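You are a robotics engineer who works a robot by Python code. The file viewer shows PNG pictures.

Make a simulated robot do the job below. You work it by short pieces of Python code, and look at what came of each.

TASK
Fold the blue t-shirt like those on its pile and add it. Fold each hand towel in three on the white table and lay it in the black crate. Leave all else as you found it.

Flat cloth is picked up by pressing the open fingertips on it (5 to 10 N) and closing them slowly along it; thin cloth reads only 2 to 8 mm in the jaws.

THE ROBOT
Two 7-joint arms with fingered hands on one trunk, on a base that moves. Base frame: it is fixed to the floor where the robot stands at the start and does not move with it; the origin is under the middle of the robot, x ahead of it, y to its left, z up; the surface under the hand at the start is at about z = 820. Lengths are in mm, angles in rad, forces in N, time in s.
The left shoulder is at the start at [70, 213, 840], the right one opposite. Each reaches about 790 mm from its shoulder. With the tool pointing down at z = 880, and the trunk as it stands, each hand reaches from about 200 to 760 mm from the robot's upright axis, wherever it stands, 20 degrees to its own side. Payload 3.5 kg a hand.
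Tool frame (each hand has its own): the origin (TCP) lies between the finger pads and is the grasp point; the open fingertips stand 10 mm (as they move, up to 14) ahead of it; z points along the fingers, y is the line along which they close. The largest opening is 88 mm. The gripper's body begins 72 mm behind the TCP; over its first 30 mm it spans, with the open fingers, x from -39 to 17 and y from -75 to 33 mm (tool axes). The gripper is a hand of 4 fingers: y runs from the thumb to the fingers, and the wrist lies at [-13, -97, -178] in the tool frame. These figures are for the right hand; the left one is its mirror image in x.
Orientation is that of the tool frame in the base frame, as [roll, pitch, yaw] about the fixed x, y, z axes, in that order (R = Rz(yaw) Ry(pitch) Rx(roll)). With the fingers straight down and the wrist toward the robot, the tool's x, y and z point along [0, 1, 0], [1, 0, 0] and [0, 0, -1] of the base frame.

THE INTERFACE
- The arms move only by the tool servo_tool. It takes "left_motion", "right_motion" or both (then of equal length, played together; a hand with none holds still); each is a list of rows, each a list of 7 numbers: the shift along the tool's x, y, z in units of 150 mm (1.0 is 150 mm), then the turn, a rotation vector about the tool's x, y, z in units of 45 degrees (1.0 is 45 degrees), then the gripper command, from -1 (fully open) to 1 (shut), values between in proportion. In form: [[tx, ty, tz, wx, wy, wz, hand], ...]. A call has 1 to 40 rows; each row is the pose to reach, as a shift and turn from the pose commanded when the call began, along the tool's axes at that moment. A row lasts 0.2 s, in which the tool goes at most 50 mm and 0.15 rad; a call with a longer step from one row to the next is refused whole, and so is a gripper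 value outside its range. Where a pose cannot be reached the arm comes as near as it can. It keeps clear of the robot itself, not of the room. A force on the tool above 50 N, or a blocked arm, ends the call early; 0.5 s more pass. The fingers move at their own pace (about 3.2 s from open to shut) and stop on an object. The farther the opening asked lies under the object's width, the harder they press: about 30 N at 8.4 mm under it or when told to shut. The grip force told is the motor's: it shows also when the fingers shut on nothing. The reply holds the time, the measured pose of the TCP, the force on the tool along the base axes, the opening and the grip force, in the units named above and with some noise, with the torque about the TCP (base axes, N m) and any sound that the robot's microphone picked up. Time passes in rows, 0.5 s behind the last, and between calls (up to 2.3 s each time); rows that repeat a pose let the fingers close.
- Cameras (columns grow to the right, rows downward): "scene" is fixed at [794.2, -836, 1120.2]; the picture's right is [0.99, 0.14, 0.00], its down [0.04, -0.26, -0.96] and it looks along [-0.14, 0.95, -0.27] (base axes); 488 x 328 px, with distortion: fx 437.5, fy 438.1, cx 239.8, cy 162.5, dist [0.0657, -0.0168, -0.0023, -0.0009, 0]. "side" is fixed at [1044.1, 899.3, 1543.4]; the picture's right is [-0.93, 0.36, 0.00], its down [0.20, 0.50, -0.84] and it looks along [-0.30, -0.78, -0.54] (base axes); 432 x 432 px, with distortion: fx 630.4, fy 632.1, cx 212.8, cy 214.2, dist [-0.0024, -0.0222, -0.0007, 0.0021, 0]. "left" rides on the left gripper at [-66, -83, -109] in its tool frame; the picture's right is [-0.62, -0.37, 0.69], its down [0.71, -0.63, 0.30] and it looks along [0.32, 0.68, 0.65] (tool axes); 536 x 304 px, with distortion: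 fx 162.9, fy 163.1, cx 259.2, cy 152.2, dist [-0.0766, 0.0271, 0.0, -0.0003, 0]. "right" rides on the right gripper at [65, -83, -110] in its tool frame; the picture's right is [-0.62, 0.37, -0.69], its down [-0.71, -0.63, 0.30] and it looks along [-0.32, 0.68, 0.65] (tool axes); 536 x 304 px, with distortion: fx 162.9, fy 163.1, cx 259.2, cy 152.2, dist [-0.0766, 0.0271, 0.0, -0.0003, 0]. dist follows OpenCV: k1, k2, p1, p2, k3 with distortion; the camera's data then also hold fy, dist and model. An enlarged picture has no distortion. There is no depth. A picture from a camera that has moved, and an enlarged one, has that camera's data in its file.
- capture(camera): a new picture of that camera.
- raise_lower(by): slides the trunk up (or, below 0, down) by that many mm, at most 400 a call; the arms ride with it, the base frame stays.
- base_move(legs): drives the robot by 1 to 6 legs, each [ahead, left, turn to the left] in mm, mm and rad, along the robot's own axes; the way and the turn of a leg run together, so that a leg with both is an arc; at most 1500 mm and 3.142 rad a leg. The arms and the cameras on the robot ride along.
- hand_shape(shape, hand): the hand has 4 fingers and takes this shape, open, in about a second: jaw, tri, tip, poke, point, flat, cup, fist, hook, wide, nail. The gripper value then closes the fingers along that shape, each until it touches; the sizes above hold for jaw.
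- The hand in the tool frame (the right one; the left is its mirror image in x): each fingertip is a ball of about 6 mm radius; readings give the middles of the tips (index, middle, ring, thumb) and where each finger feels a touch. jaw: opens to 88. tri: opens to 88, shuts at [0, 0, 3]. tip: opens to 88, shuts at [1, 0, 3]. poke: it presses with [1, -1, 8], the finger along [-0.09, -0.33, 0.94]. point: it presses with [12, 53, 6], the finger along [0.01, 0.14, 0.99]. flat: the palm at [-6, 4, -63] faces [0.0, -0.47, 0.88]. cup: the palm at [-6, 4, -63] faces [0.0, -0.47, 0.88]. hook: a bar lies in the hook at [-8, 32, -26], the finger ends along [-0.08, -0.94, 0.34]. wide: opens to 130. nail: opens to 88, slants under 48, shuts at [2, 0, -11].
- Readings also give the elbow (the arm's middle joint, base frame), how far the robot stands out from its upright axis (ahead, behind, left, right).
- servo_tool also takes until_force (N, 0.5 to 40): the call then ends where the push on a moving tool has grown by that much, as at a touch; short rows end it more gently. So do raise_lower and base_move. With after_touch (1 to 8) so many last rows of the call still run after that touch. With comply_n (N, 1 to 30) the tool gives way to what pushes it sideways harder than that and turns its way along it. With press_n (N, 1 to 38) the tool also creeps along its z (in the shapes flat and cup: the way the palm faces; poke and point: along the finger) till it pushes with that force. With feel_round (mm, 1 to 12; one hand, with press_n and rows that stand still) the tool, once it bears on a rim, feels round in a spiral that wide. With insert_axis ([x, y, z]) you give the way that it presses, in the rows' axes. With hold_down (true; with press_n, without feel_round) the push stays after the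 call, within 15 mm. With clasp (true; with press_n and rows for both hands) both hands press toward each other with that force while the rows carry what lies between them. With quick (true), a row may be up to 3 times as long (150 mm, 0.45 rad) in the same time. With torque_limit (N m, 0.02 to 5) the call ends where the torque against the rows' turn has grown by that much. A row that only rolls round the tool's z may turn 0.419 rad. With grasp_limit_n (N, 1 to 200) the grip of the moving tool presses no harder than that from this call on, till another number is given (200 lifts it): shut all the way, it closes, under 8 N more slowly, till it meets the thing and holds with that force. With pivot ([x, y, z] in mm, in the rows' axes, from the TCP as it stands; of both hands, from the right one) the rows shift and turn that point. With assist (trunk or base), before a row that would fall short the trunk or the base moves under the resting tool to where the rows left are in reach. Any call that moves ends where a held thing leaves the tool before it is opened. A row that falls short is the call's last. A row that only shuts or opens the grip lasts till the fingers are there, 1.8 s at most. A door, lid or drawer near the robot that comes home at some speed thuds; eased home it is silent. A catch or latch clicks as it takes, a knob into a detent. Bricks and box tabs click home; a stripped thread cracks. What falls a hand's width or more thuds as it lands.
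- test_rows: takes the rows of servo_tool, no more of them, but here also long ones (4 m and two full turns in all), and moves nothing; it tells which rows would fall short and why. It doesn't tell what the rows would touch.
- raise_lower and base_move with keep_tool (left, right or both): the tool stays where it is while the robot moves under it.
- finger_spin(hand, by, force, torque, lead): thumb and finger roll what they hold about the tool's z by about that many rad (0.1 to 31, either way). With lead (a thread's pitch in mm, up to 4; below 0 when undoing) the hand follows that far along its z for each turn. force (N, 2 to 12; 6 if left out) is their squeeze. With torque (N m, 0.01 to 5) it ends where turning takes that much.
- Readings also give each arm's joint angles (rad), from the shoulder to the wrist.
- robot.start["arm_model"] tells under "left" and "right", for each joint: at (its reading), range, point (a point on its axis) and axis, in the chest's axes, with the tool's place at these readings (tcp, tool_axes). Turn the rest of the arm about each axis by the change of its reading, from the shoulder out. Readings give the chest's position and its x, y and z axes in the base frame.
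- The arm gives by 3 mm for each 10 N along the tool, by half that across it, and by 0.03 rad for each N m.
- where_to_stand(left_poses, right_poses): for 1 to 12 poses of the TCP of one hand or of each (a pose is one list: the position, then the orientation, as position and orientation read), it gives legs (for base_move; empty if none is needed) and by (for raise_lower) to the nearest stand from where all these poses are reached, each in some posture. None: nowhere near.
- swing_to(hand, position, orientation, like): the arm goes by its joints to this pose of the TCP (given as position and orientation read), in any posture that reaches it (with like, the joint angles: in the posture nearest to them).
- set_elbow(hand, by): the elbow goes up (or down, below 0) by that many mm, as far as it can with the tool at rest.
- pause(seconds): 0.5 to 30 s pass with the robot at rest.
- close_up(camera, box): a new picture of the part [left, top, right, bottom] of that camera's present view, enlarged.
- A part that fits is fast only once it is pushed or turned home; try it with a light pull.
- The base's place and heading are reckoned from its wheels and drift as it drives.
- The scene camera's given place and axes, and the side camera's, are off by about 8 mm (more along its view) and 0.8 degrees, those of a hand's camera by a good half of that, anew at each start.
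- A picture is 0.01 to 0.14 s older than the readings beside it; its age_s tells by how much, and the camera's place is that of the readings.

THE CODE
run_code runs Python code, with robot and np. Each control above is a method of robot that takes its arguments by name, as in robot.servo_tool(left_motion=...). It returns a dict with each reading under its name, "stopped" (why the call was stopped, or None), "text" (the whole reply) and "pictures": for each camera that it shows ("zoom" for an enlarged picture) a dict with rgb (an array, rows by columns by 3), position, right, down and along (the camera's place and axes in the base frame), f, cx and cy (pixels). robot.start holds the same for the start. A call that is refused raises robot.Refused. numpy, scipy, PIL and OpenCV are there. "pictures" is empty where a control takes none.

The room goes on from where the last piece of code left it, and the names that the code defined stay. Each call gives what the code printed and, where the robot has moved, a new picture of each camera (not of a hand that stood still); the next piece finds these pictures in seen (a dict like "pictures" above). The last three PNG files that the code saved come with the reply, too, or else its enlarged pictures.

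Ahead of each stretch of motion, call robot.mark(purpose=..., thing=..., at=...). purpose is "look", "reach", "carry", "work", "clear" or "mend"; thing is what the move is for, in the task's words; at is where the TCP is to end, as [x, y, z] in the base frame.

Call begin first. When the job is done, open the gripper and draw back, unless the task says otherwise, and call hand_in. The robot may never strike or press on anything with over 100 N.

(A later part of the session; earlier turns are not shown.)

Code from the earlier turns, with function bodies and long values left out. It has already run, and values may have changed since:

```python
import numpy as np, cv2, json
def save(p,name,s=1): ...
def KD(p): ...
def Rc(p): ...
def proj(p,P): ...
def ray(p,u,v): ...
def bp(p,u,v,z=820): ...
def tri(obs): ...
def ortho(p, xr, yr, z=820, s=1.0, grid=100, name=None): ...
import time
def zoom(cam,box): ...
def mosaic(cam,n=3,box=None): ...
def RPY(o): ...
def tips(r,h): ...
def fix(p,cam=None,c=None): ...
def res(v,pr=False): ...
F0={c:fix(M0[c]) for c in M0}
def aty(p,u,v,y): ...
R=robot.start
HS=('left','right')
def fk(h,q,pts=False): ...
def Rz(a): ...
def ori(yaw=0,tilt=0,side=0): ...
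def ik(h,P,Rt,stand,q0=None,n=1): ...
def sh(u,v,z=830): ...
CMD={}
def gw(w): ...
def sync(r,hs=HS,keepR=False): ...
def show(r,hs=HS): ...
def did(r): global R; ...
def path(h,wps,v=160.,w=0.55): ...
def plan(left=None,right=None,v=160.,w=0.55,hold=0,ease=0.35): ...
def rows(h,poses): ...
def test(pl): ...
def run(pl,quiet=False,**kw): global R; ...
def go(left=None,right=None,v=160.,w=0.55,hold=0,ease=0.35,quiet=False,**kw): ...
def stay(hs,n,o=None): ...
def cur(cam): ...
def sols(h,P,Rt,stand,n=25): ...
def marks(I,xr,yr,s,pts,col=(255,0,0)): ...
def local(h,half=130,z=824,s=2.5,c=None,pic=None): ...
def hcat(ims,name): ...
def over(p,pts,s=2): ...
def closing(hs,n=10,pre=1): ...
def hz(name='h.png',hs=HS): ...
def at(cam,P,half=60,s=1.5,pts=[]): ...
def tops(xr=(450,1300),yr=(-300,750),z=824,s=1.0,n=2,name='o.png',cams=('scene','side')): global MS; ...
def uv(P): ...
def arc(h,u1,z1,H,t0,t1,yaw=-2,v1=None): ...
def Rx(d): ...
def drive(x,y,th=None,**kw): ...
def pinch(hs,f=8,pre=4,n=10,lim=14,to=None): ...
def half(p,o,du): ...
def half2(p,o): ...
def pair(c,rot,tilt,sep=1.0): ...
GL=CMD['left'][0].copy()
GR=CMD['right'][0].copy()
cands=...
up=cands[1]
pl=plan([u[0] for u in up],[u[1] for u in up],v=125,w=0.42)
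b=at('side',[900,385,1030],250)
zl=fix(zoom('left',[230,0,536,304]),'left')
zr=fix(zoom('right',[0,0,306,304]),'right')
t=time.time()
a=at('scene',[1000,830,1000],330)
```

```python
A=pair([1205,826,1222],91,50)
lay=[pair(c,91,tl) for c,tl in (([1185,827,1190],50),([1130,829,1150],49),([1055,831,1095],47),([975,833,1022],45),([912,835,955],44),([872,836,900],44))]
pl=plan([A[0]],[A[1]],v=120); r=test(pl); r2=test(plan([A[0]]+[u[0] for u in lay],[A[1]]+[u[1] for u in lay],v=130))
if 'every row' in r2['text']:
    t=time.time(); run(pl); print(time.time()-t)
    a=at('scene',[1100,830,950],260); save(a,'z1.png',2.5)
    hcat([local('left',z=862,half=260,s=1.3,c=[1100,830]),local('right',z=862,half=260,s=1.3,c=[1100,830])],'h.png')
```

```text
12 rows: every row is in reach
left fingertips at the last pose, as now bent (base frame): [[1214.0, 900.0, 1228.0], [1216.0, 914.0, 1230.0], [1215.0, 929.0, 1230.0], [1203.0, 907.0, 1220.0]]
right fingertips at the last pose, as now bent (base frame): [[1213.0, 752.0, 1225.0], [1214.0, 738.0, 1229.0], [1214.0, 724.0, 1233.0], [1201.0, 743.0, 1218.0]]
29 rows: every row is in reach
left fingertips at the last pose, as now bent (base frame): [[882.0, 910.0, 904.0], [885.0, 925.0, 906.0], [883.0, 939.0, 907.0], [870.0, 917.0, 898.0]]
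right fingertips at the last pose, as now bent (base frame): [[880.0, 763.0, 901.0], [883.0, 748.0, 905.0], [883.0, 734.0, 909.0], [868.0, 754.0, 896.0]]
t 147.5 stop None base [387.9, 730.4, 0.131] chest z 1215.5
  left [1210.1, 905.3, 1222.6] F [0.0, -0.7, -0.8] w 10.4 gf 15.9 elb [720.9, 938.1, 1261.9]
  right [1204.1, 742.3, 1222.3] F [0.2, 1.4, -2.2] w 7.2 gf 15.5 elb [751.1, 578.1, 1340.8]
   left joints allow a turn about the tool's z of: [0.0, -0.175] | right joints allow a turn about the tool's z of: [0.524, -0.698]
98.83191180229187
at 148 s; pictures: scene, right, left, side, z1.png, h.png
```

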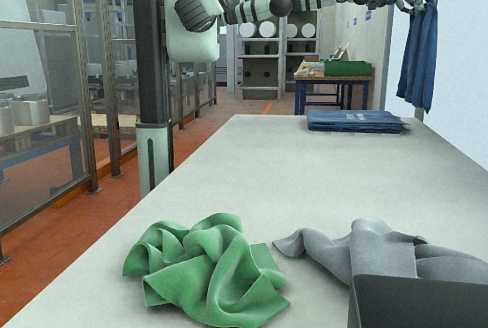

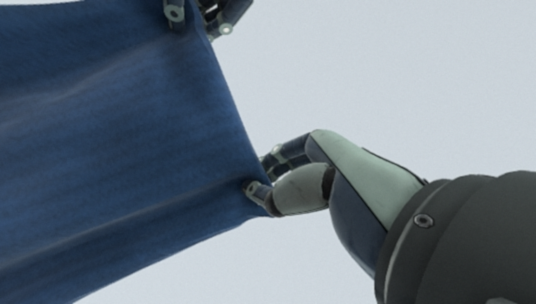

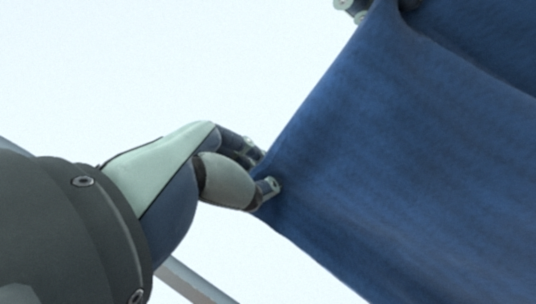

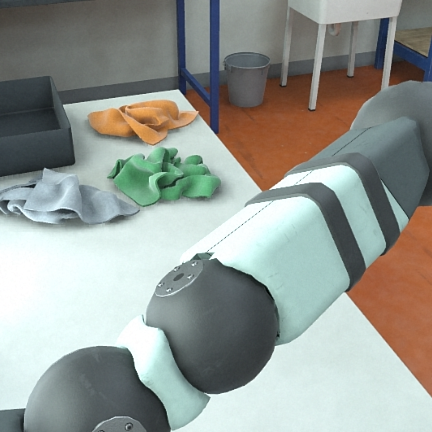

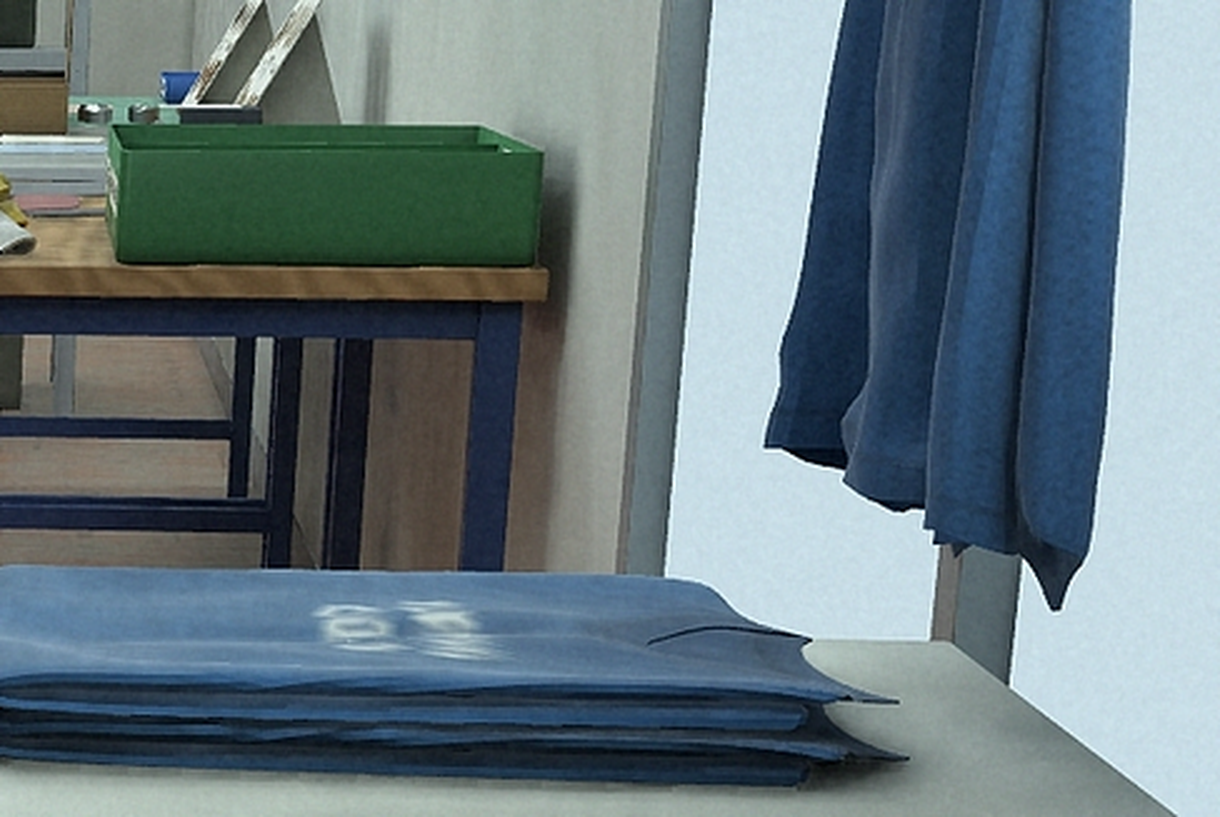

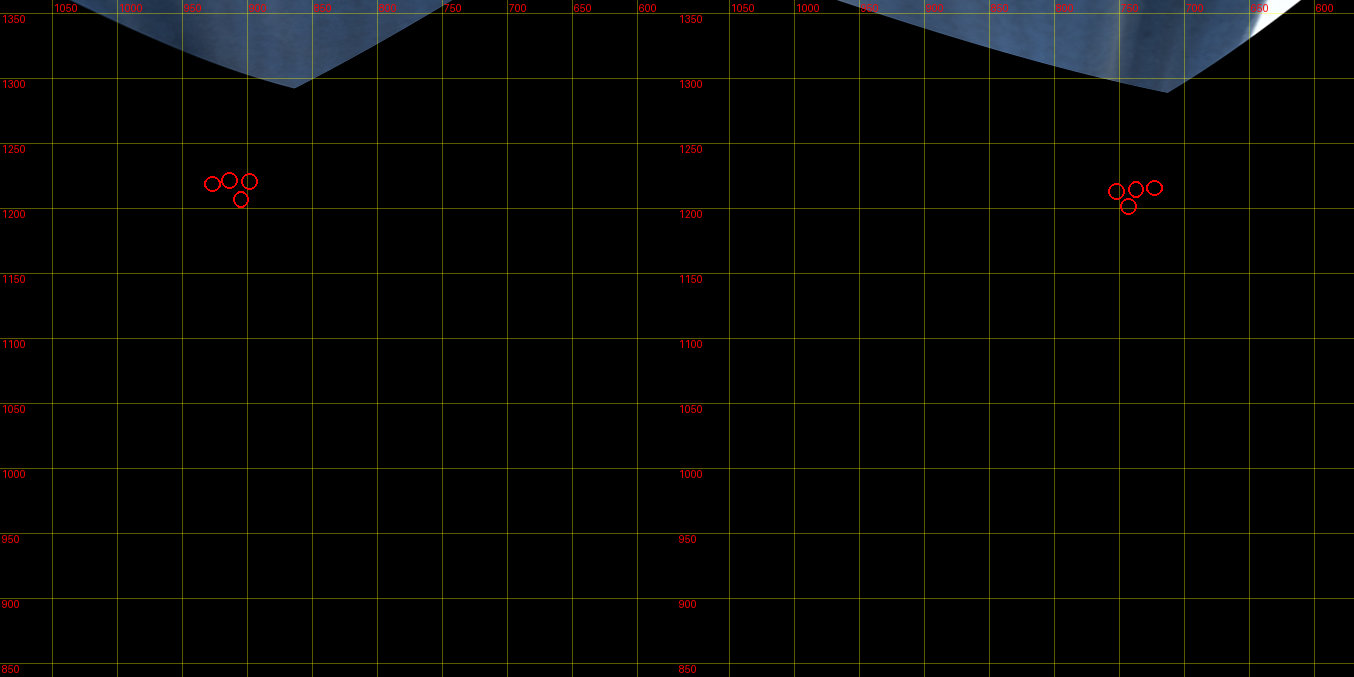

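```python
lay=[pair(c,91,tl) for c,tl in (([1180,827,1181],50),([1122,829,1150],49),([1050,831,1096],47),([975,833,1025],45),([915,835,960],44),([880,836,908],44))]
t=time.time(); go([u[0] for u in lay],[u[1] for u in lay],v=120); print(time.time()-t)
a=at('scene',[1020,830,880],220); save(a,'z1.png',2.5)
hcat([local('left',z=875,half=220,s=1.5,c=[1020,830]),local('right',z=875,half=220,s=1.5,c=[1020,830])],'h.png')
```

```text
t 155.2 stop None base [387.9, 730.5, 0.131] chest z 1215.2
  left [882.9, 917.5, 908.0] F [0.3, -0.5, -0.4] w 10.4 gf 16.1 elb [695.1, 1081.0, 1190.0]
  right [879.4, 753.1, 907.5] F [0.5, 1.0, -1.4] w 7.1 gf 16.3 elb [776.9, 497.0, 1162.0]
   left joints allow a turn about the tool's z of: [2.443, 0.0] | right joints allow a turn about the tool's z of: [0.698, -0.349]
229.8354136943817
at 156 s; pictures: scene, right, left, side, z1.png, h.png
```

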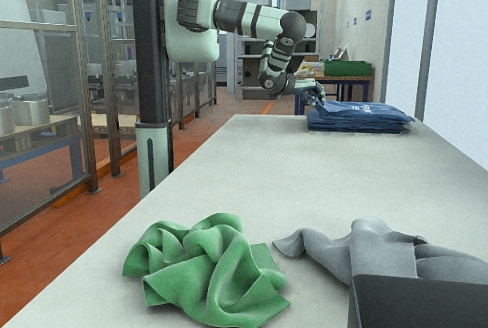

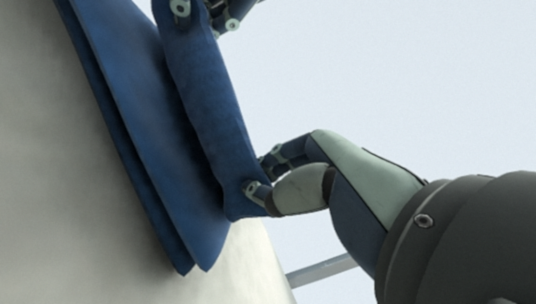

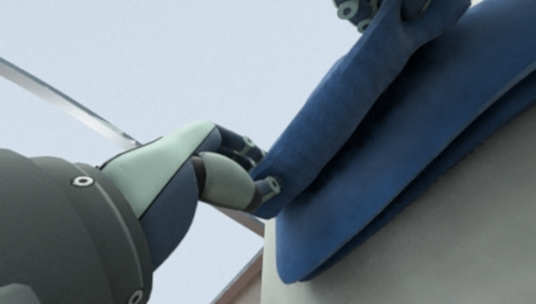

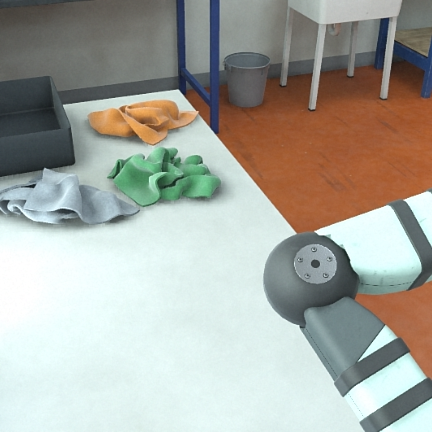

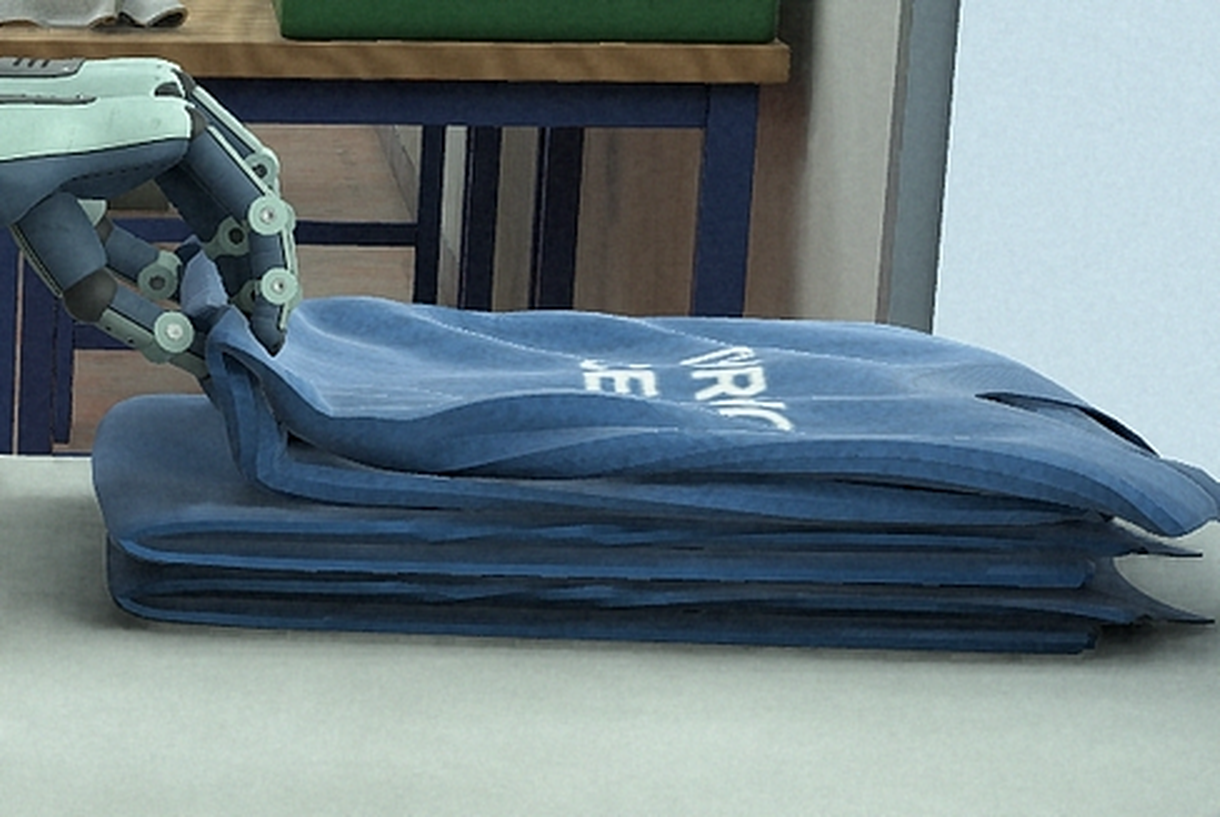

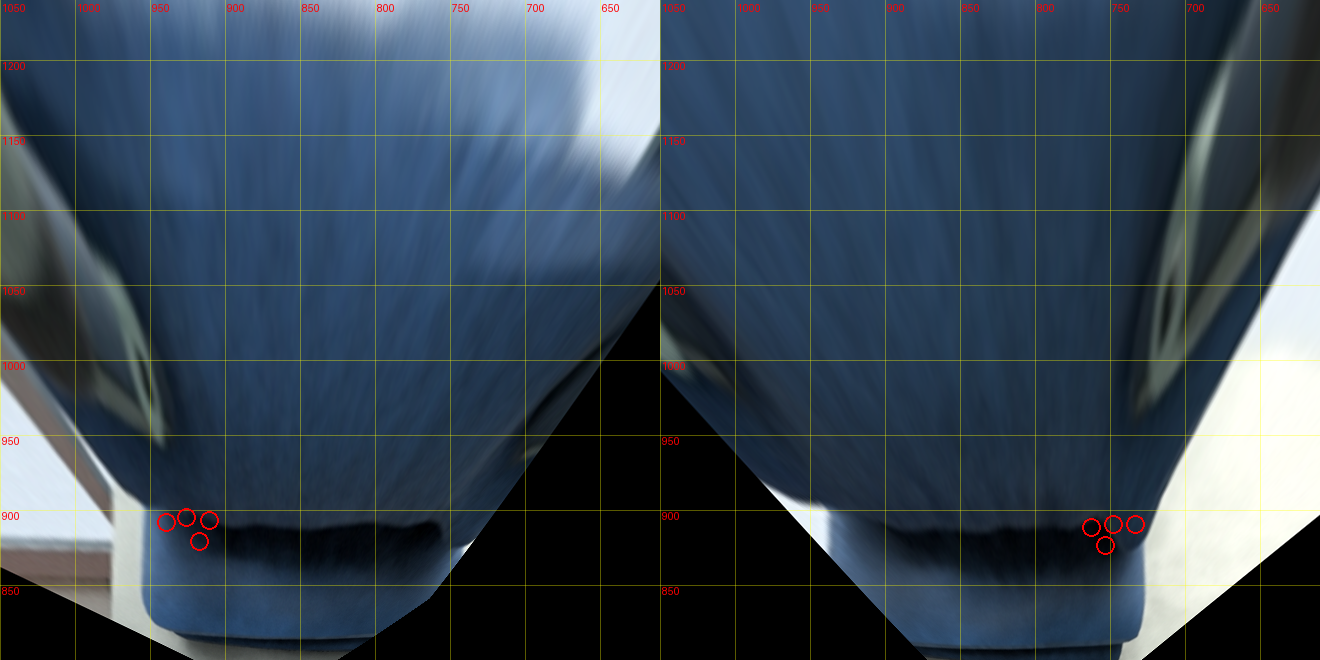

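```python
E=pair([858,837,889],91,52)
t=time.time(); go([pair([866,837,897],91,48)[0],E[0]],[pair([866,837,897],91,48)[1],E[1]],v=50,w=0.3)
a=at('scene',[1020,830,880],240); save(a,'z1.png',2.5); print(time.time()-t)
```

```text
t 159.0 stop None base [388.0, 730.4, 0.131] chest z 1214.9
  left [860.0, 918.8, 888.9] F [0.5, -1.0, -0.2] w 10.4 gf 16.5 elb [601.9, 1144.0, 1069.0]
  right [857.6, 754.4, 888.9] F [0.7, 1.5, -1.2] w 7.1 gf 16.3 elb [774.0, 530.1, 1140.0]
   left joints allow a turn about the tool's z of: [2.967, -1.047] | right joints allow a turn about the tool's z of: [0.349, -0.698]
156.64695239067078
at 159 s; pictures: scene, right, left, side, z1.png
```

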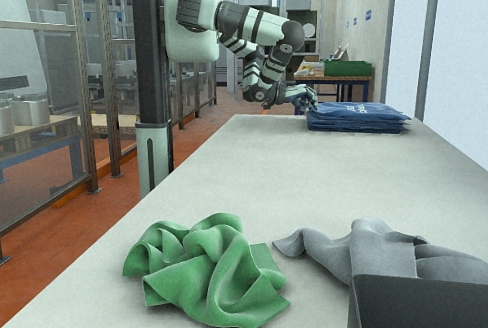

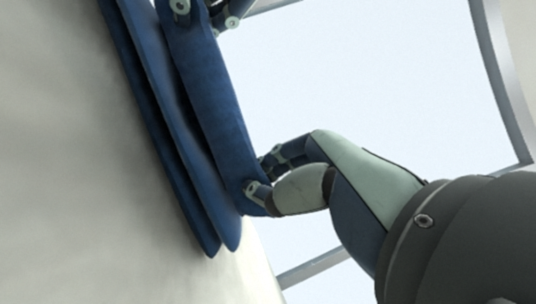

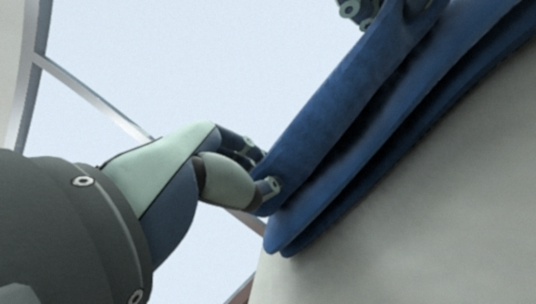

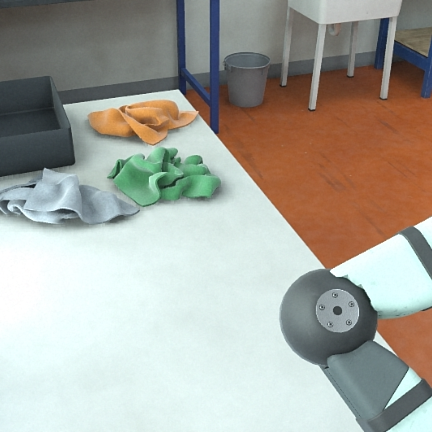

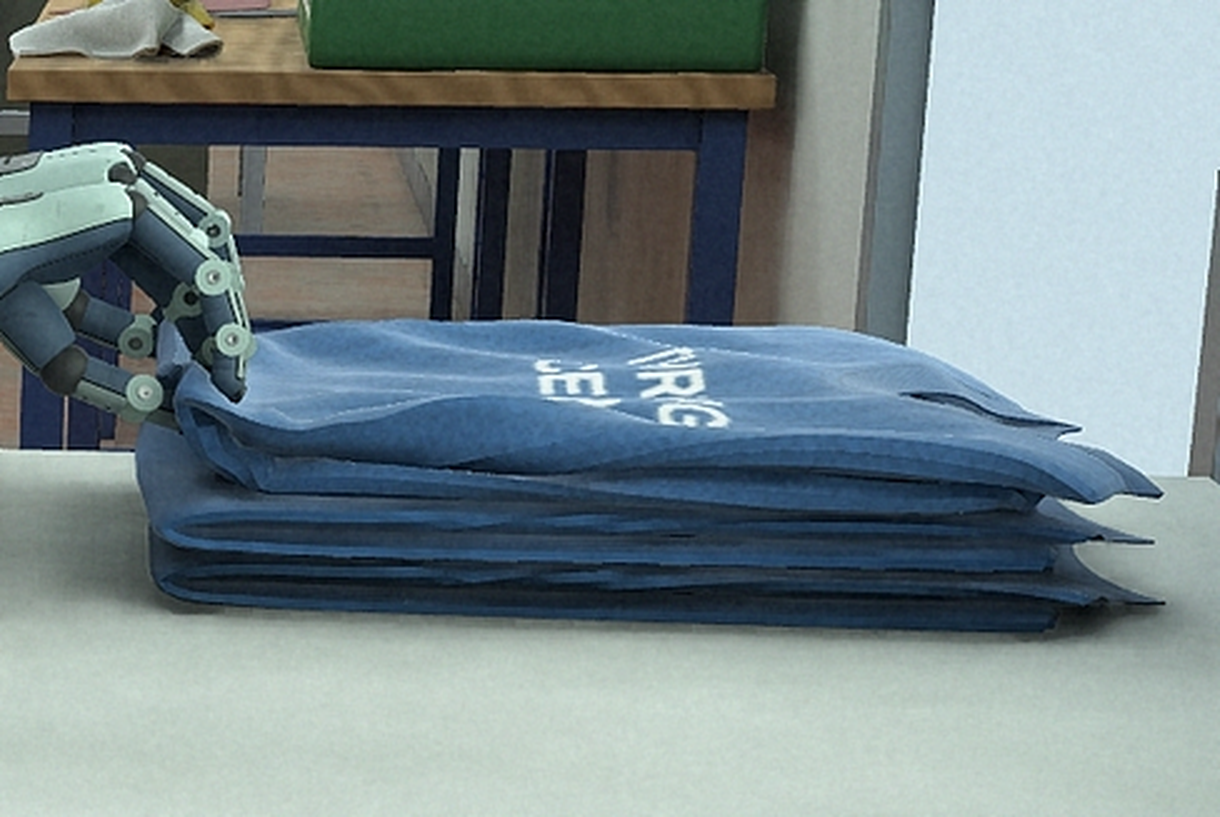

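```python
robot.mark(purpose='clear',thing='blue t-shirt',at=[830,930,1010])
def seq(h,L): return [(np.array(p,float),q,gw(o)) for p,q,o in L]
pl={}
for h in HS:
    p,q=CMD[h]; pl[h]=seq(h,[(p+np.array([-4,0,10])*k/7,q,10+42*k/7) for k in range(1,8)])
t=time.time(); run(pl,quiet=True)
Lw=[(CMD['left'][0]+[-22,0,26],None,52),([850,965,1020],ori(-8,10),52)]; Rw=[(CMD['right'][0]+[-22,0,26],None,52),([860,660,1020],ori(20,10),52)]
pl=plan(Lw,Rw,v=130); r=test(pl)
if 'every row' in r['text']: run(pl)
print(time.time()-t)
a=at('scene',[1020,830,880],240); save(a,'z1.png',2.5)
hcat([local('left',z=885,half=230,s=1.5,c=[1020,830]),local('right',z=885,half=230,s=1.5,c=[1020,830])],'h.png')
```

```text
8 rows: left hand would fall short: row 5 (row 5: the arm can't take that pose from this posture; short by 7.0 mm and 0.035 rad; another posture of the arm reaches the last pose; with assist the robot looks for a place from which the rows are in reach)
right hand would fall short: row 7, 8 (row 7: joint 3, 7 at its end (1 is at the shoulder); short by 9.0 mm and 0.035 rad; another posture of the arm reaches the last pose; with assist the robot looks for a place from which the rows are in reach)
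left fingertips at the last pose, as now bent (base frame): [[881.0, 955.0, 1022.0], [883.0, 969.0, 1023.0], [885.0, 983.0, 1026.0], [819.0, 969.0, 1012.0]]
right fingertips at the last pose, as now bent (base frame): [[888.0, 674.0, 1023.0], [894.0, 661.0, 1023.0], [898.0, 648.0, 1026.0], [831.0, 648.0, 1011.0]]
75.98561120033264
at 161 s; pictures: scene, right, left, side, z1.png, h.png
```

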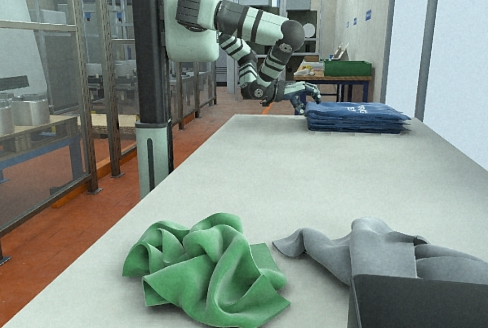

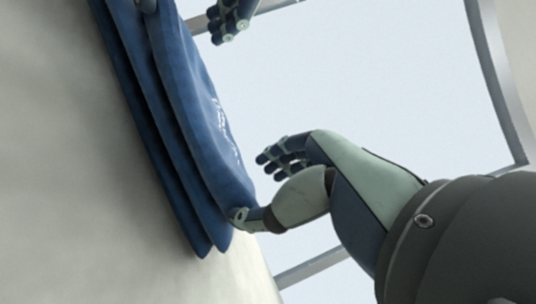

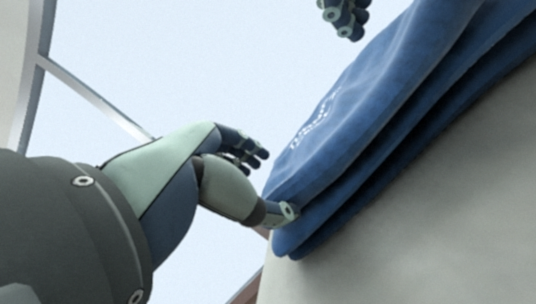

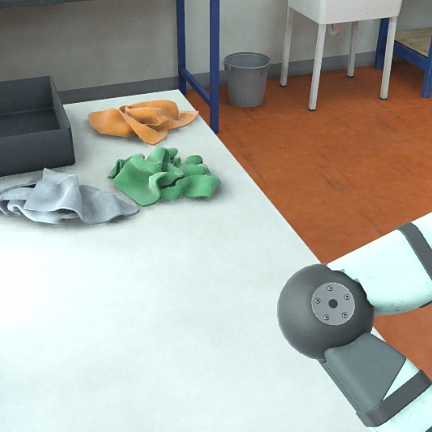

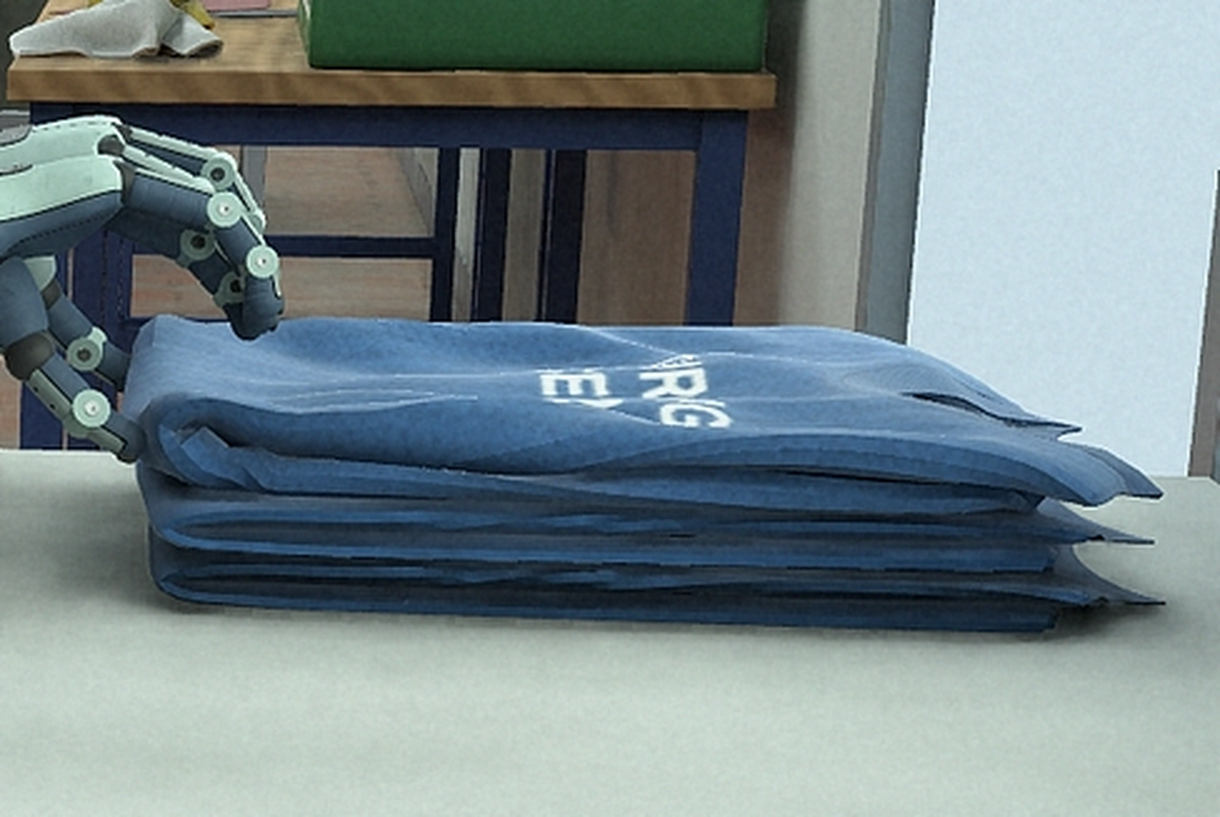

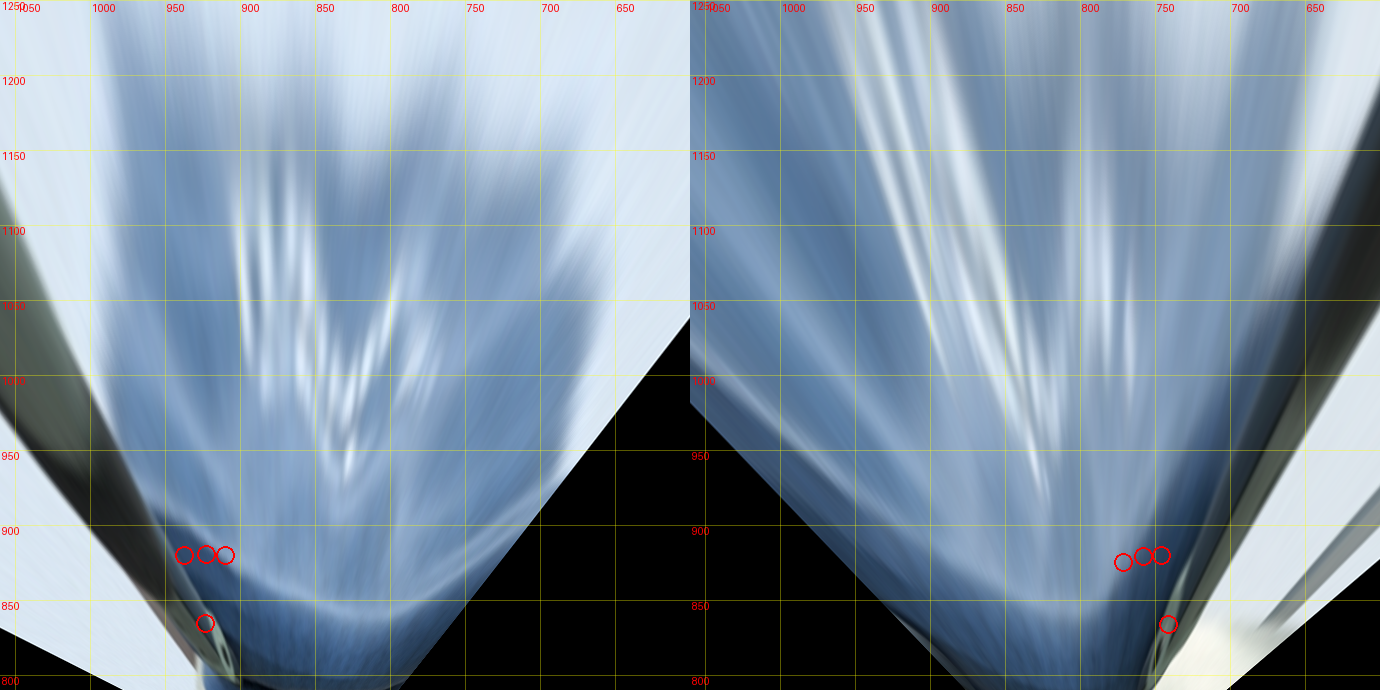

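```python
for LL,RR in ((([900,975,1030],ori(-8,15)),([915,690,1030],ori(10,15))),(([920,975,1030],ori(0,20)),([930,720,1030],ori(15,22))),(([940,960,1030],ori(0,25)),([950,720,1030],ori(20,30)))):
    Lw=[(CMD['left'][0]+[-12,0,30],None,52),(LL[0],LL[1],52)]; Rw=[(CMD['right'][0]+[-12,0,30],None,52),(RR[0],RR[1],52)]
    pl=plan(Lw,Rw,v=120,w=0.45); r=test(pl)
    if 'every row' in r['text']: run(pl); break
a=at('scene',[1020,830,880],240); save(a,'z1.png',2.5)
hcat([local('left',z=885,half=230,s=1.5,c=[1020,830]),local('right',z=885,half=230,s=1.5,c=[1020,830])],'h.png')
```

```text
8 rows: every row is in reach
left fingertips at the last pose, as now bent (base frame): [[931.0, 965.0, 1035.0], [933.0, 979.0, 1036.0], [934.0, 993.0, 1039.0], [870.0, 979.0, 1019.0]]
right fingertips at the last pose, as now bent (base frame): [[945.0, 699.0, 1035.0], [949.0, 685.0, 1036.0], [950.0, 672.0, 1038.0], [885.0, 684.0, 1019.0]]
t 163.9 stop None base [387.9, 730.4, 0.131] chest z 1216.7
  left [900.3, 974.3, 1030.6] F [-0.3, 0.1, -0.2] w 53.5 gf 0.0 elb [581.0, 1204.0, 1255.9]
  right [915.7, 688.9, 1030.1] F [-0.3, 0.5, -0.3] w 50.8 gf 0.0 elb [655.0, 478.0, 978.9]
   left joints allow a turn about the tool's z of: [3.316, -4.363] | right joints allow a turn about the tool's z of: [0.524, 0.0]
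at 164 s; pictures: scene, right, left, side, z1.png, h.png
```

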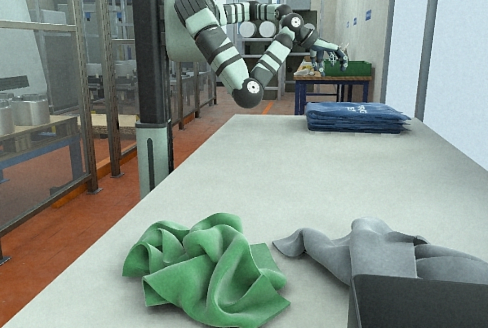

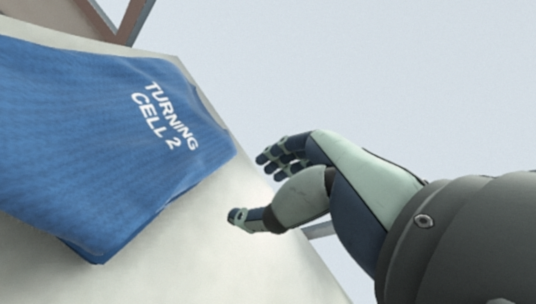

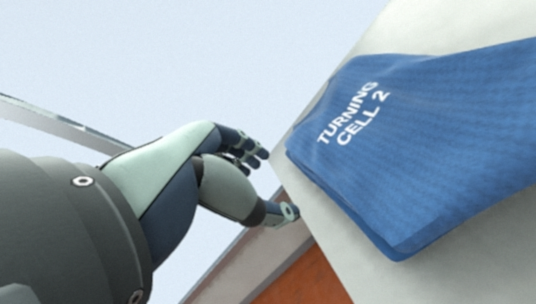

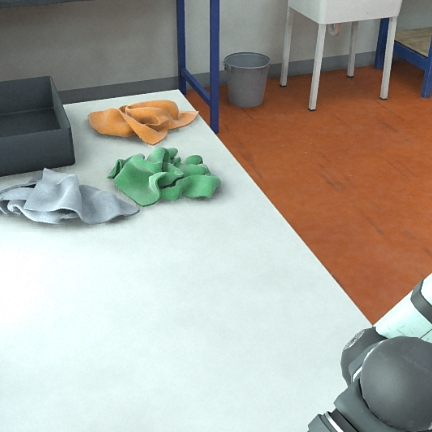

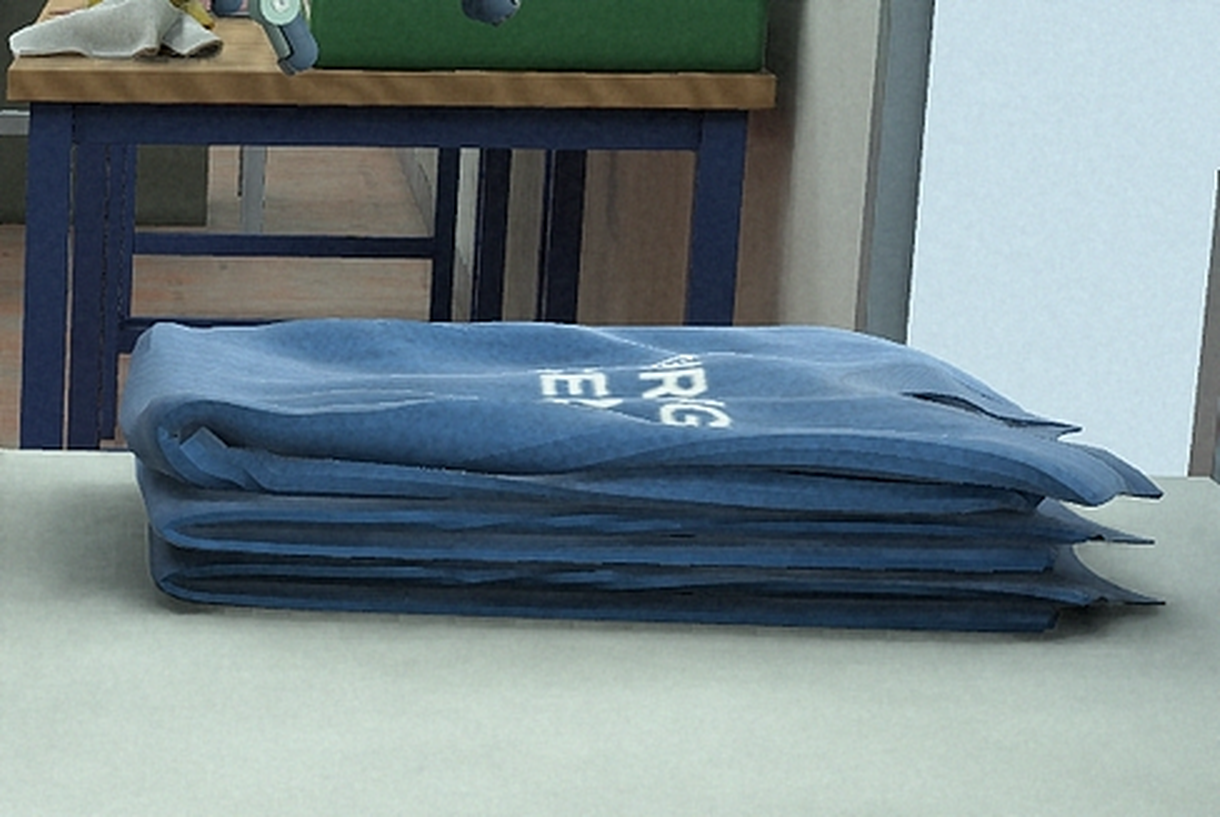

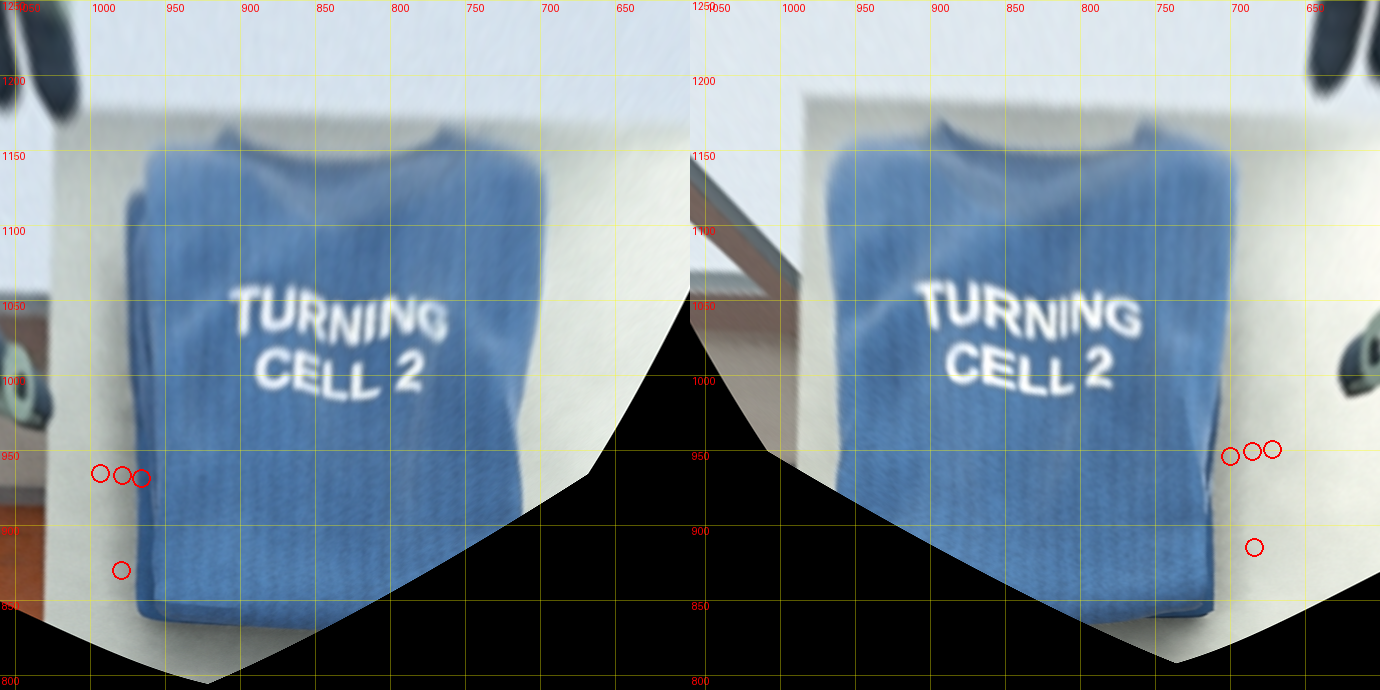

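```python
print(R['left_joint angles'], R['right_joint angles'])
X,e=tri([(F0['side'],208,372),(F0['scene'],1026,795)]); print('crate top corner',X,e); zt=X[2]
print('bottom corner',bp(F0['side'],220,477,820).round(),bp(F0['side'],0,513,820).round(),'top',bp(F0['side'],150,225,zt).round(),bp(F0['side'],2,237,zt).round(),bp(F0['side'],2,399,zt).round(),'far top (right cam)',bp(F0['right'],570,199,zt).round(),'inner floor',bp(F0['side'],158,318,824).round())
TS={c:fix(mosaic(c,3,b)) for c,b in (('side',[0,80,240,240]),('scene',[100,190,488,328]))}
save(TS['side'],'z1.png',1.1); save(TS['scene'],'z2.png',1.05); print([TS[c]['rgb'].shape for c in TS])
```

```text
[1.819, 0.974, 1.318, 2.098, 0.787, 0.553, -0.906] [0.508, 0.314, 2.553, 2.203, -0.394, 1.689, -2.897]
crate top corner [ 857.422 -467.844  919.965] [0.43049285252451724, 0.4304928525244856]
bottom corner [ 858. -477.  820.] [1035. -483.  820.] top [ 845. -817.  920.] [ 979. -838.  920.] [1016. -479.  920.] far top (right cam) [1200. -474.  920.] inner floor [ 850. -821.  824.]
[(968, 1223, 3), (583, 1403, 3)]
at 164 s; pictures: z1.png, z2.png
```

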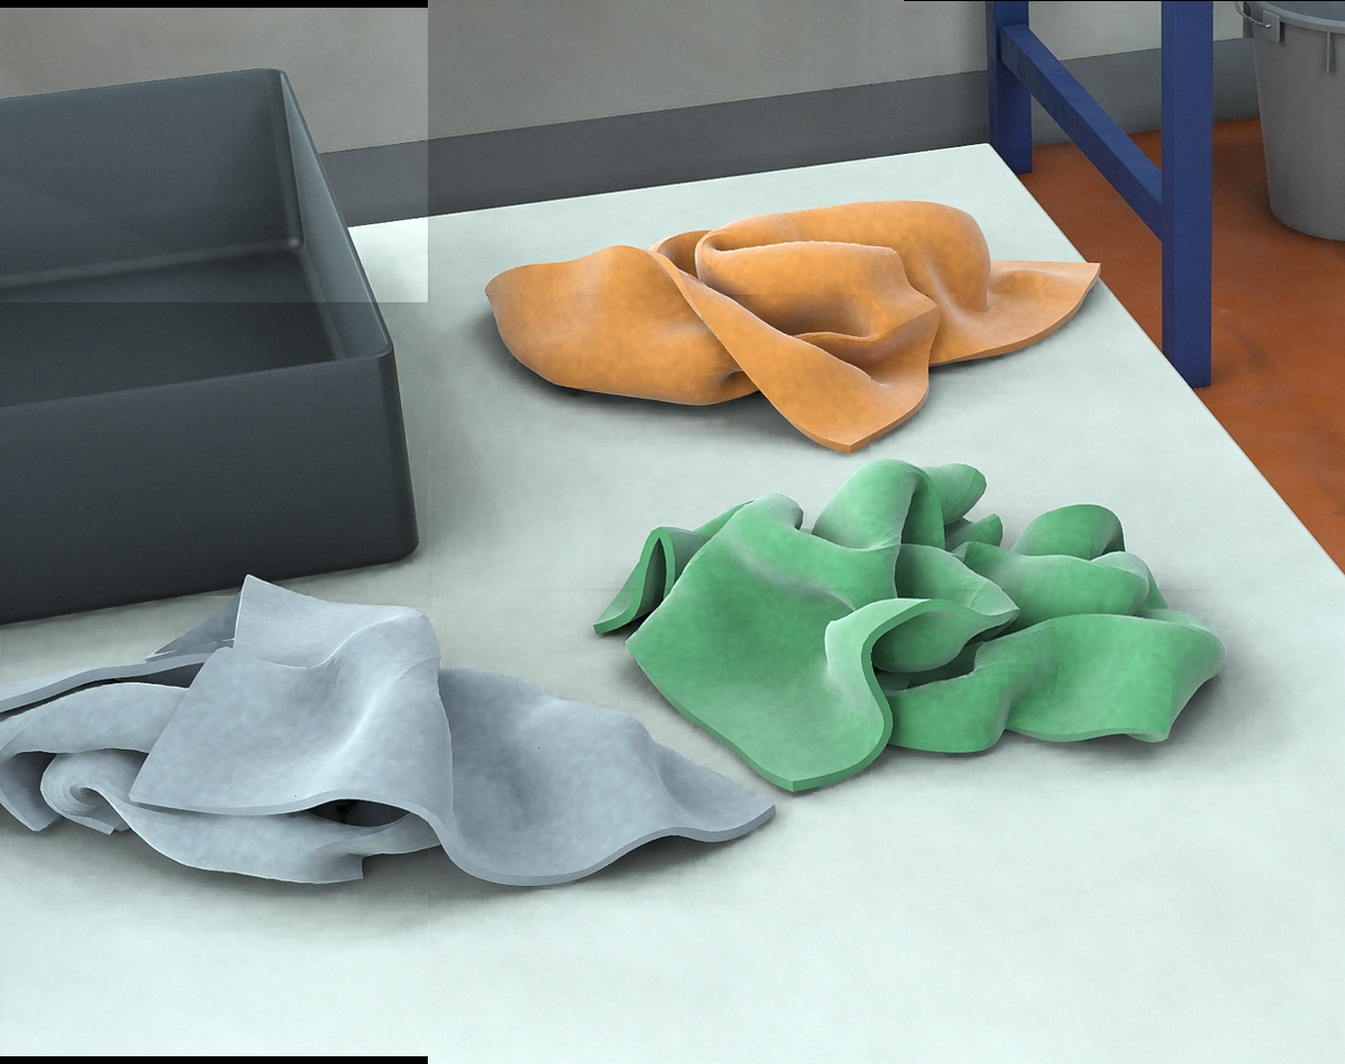

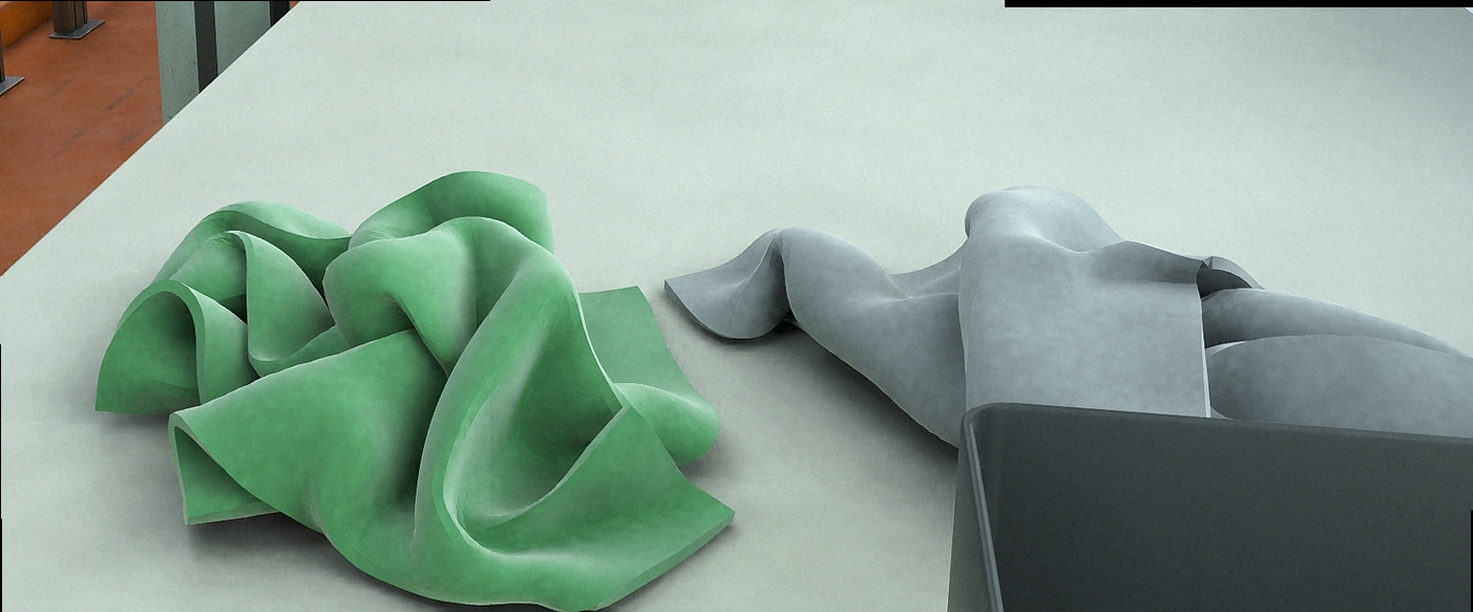

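```python
ps=fix(seen['scene'],'scene'); print('column',[aty(ps,u,160,y).round() for u,y in ((137,680),(166,680),(174,790))])
print('rack feet',bp(F0['side'],627,388,0).round(),bp(F0['side'],533,278,0).round())
for z in (850,865,880): print('Gc',bp(TS['side'],130/1.1,800/1.1,z).round())
print(tri([(TS['side'],130/1.1,798/1.1),(TS['scene'],1256/1.05,285/1.05)]),tri([(TS['side'],247/1.1,576/1.1),(TS['scene'],1210/1.05,415/1.05)]))
for st in ((370,-40,-.4,1217),(370,0,-.55,1217),(380,-100,-.25,1217),(380,-150,-.03,1217)):
    print(st,[round(ik('left',[985,-255,875],ori(yw,tl),st,n=4)[0]) for yw,tl in ((-90,0),(-90,45),(-120,0),(-120,45),(-60,45))],[round(ik('right',[795,-228,830],ori(yw),st,n=4)[0]) for yw in (-40,-70)])
```

```text
column [array([222., 680., 705.]), array([333., 680., 708.]), array([331., 790., 679.])]
rack feet [ -161. -2104.     0.] [ -176. -2700.     0.]
Gc [1002. -267.  850.]
Gc [1003. -242.  865.]
Gc [1003. -217.  880.]
(array([ 995.647, -250.601,  858.309]), [6.8069364955473315, 6.806936495547203]) (array([ 937.973, -380.68 ,  874.418]), [0.7928431477878572, 0.7928431477874863])
(370, -40, -0.4, 1217) [0, 0, 29, 63, 0] [0, 0]
(370, 0, -0.55, 1217) [0, 0, 21, 53, 0] [0, 0]
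(380, -100, -0.25, 1217) [0, 2, 27, 65, 0] [0, 17]
(380, -150, -0.03, 1217) [12, 24, 46, 87, 0] [0, 38]
at 164 s; pictures: none, as the robot has not moved
```

```python
robot.mark(purpose='reach',thing='grey hand towel',at=[985,-255,900])
t=time.time(); drive(415,-30,-0.45); print(time.time()-t)
zl=fix(zoom('left',[260,0,536,250]),'left'); zr=fix(zoom('right',[0,0,280,250]),'right'); hcat([over(zl,[],1.4),over(zr,[],1.4)],'h.png')
```

```text
t 167.8 stop None base [427.6, -23.8, -0.439] chest z 1216.6
  left [985.7, -98.7, 1030.9] F [0.0, -0.3, 0.0] w 53.5 gf 0.1 elb [844.1, 271.0, 1255.9]
  right [844.1, -346.7, 1029.9] F [0.2, 0.3, -0.3] w 50.8 gf 0.0 elb [512.2, -379.7, 979.0]
6.290600299835205
at 168 s; pictures: scene, right, left, side, h.png
```

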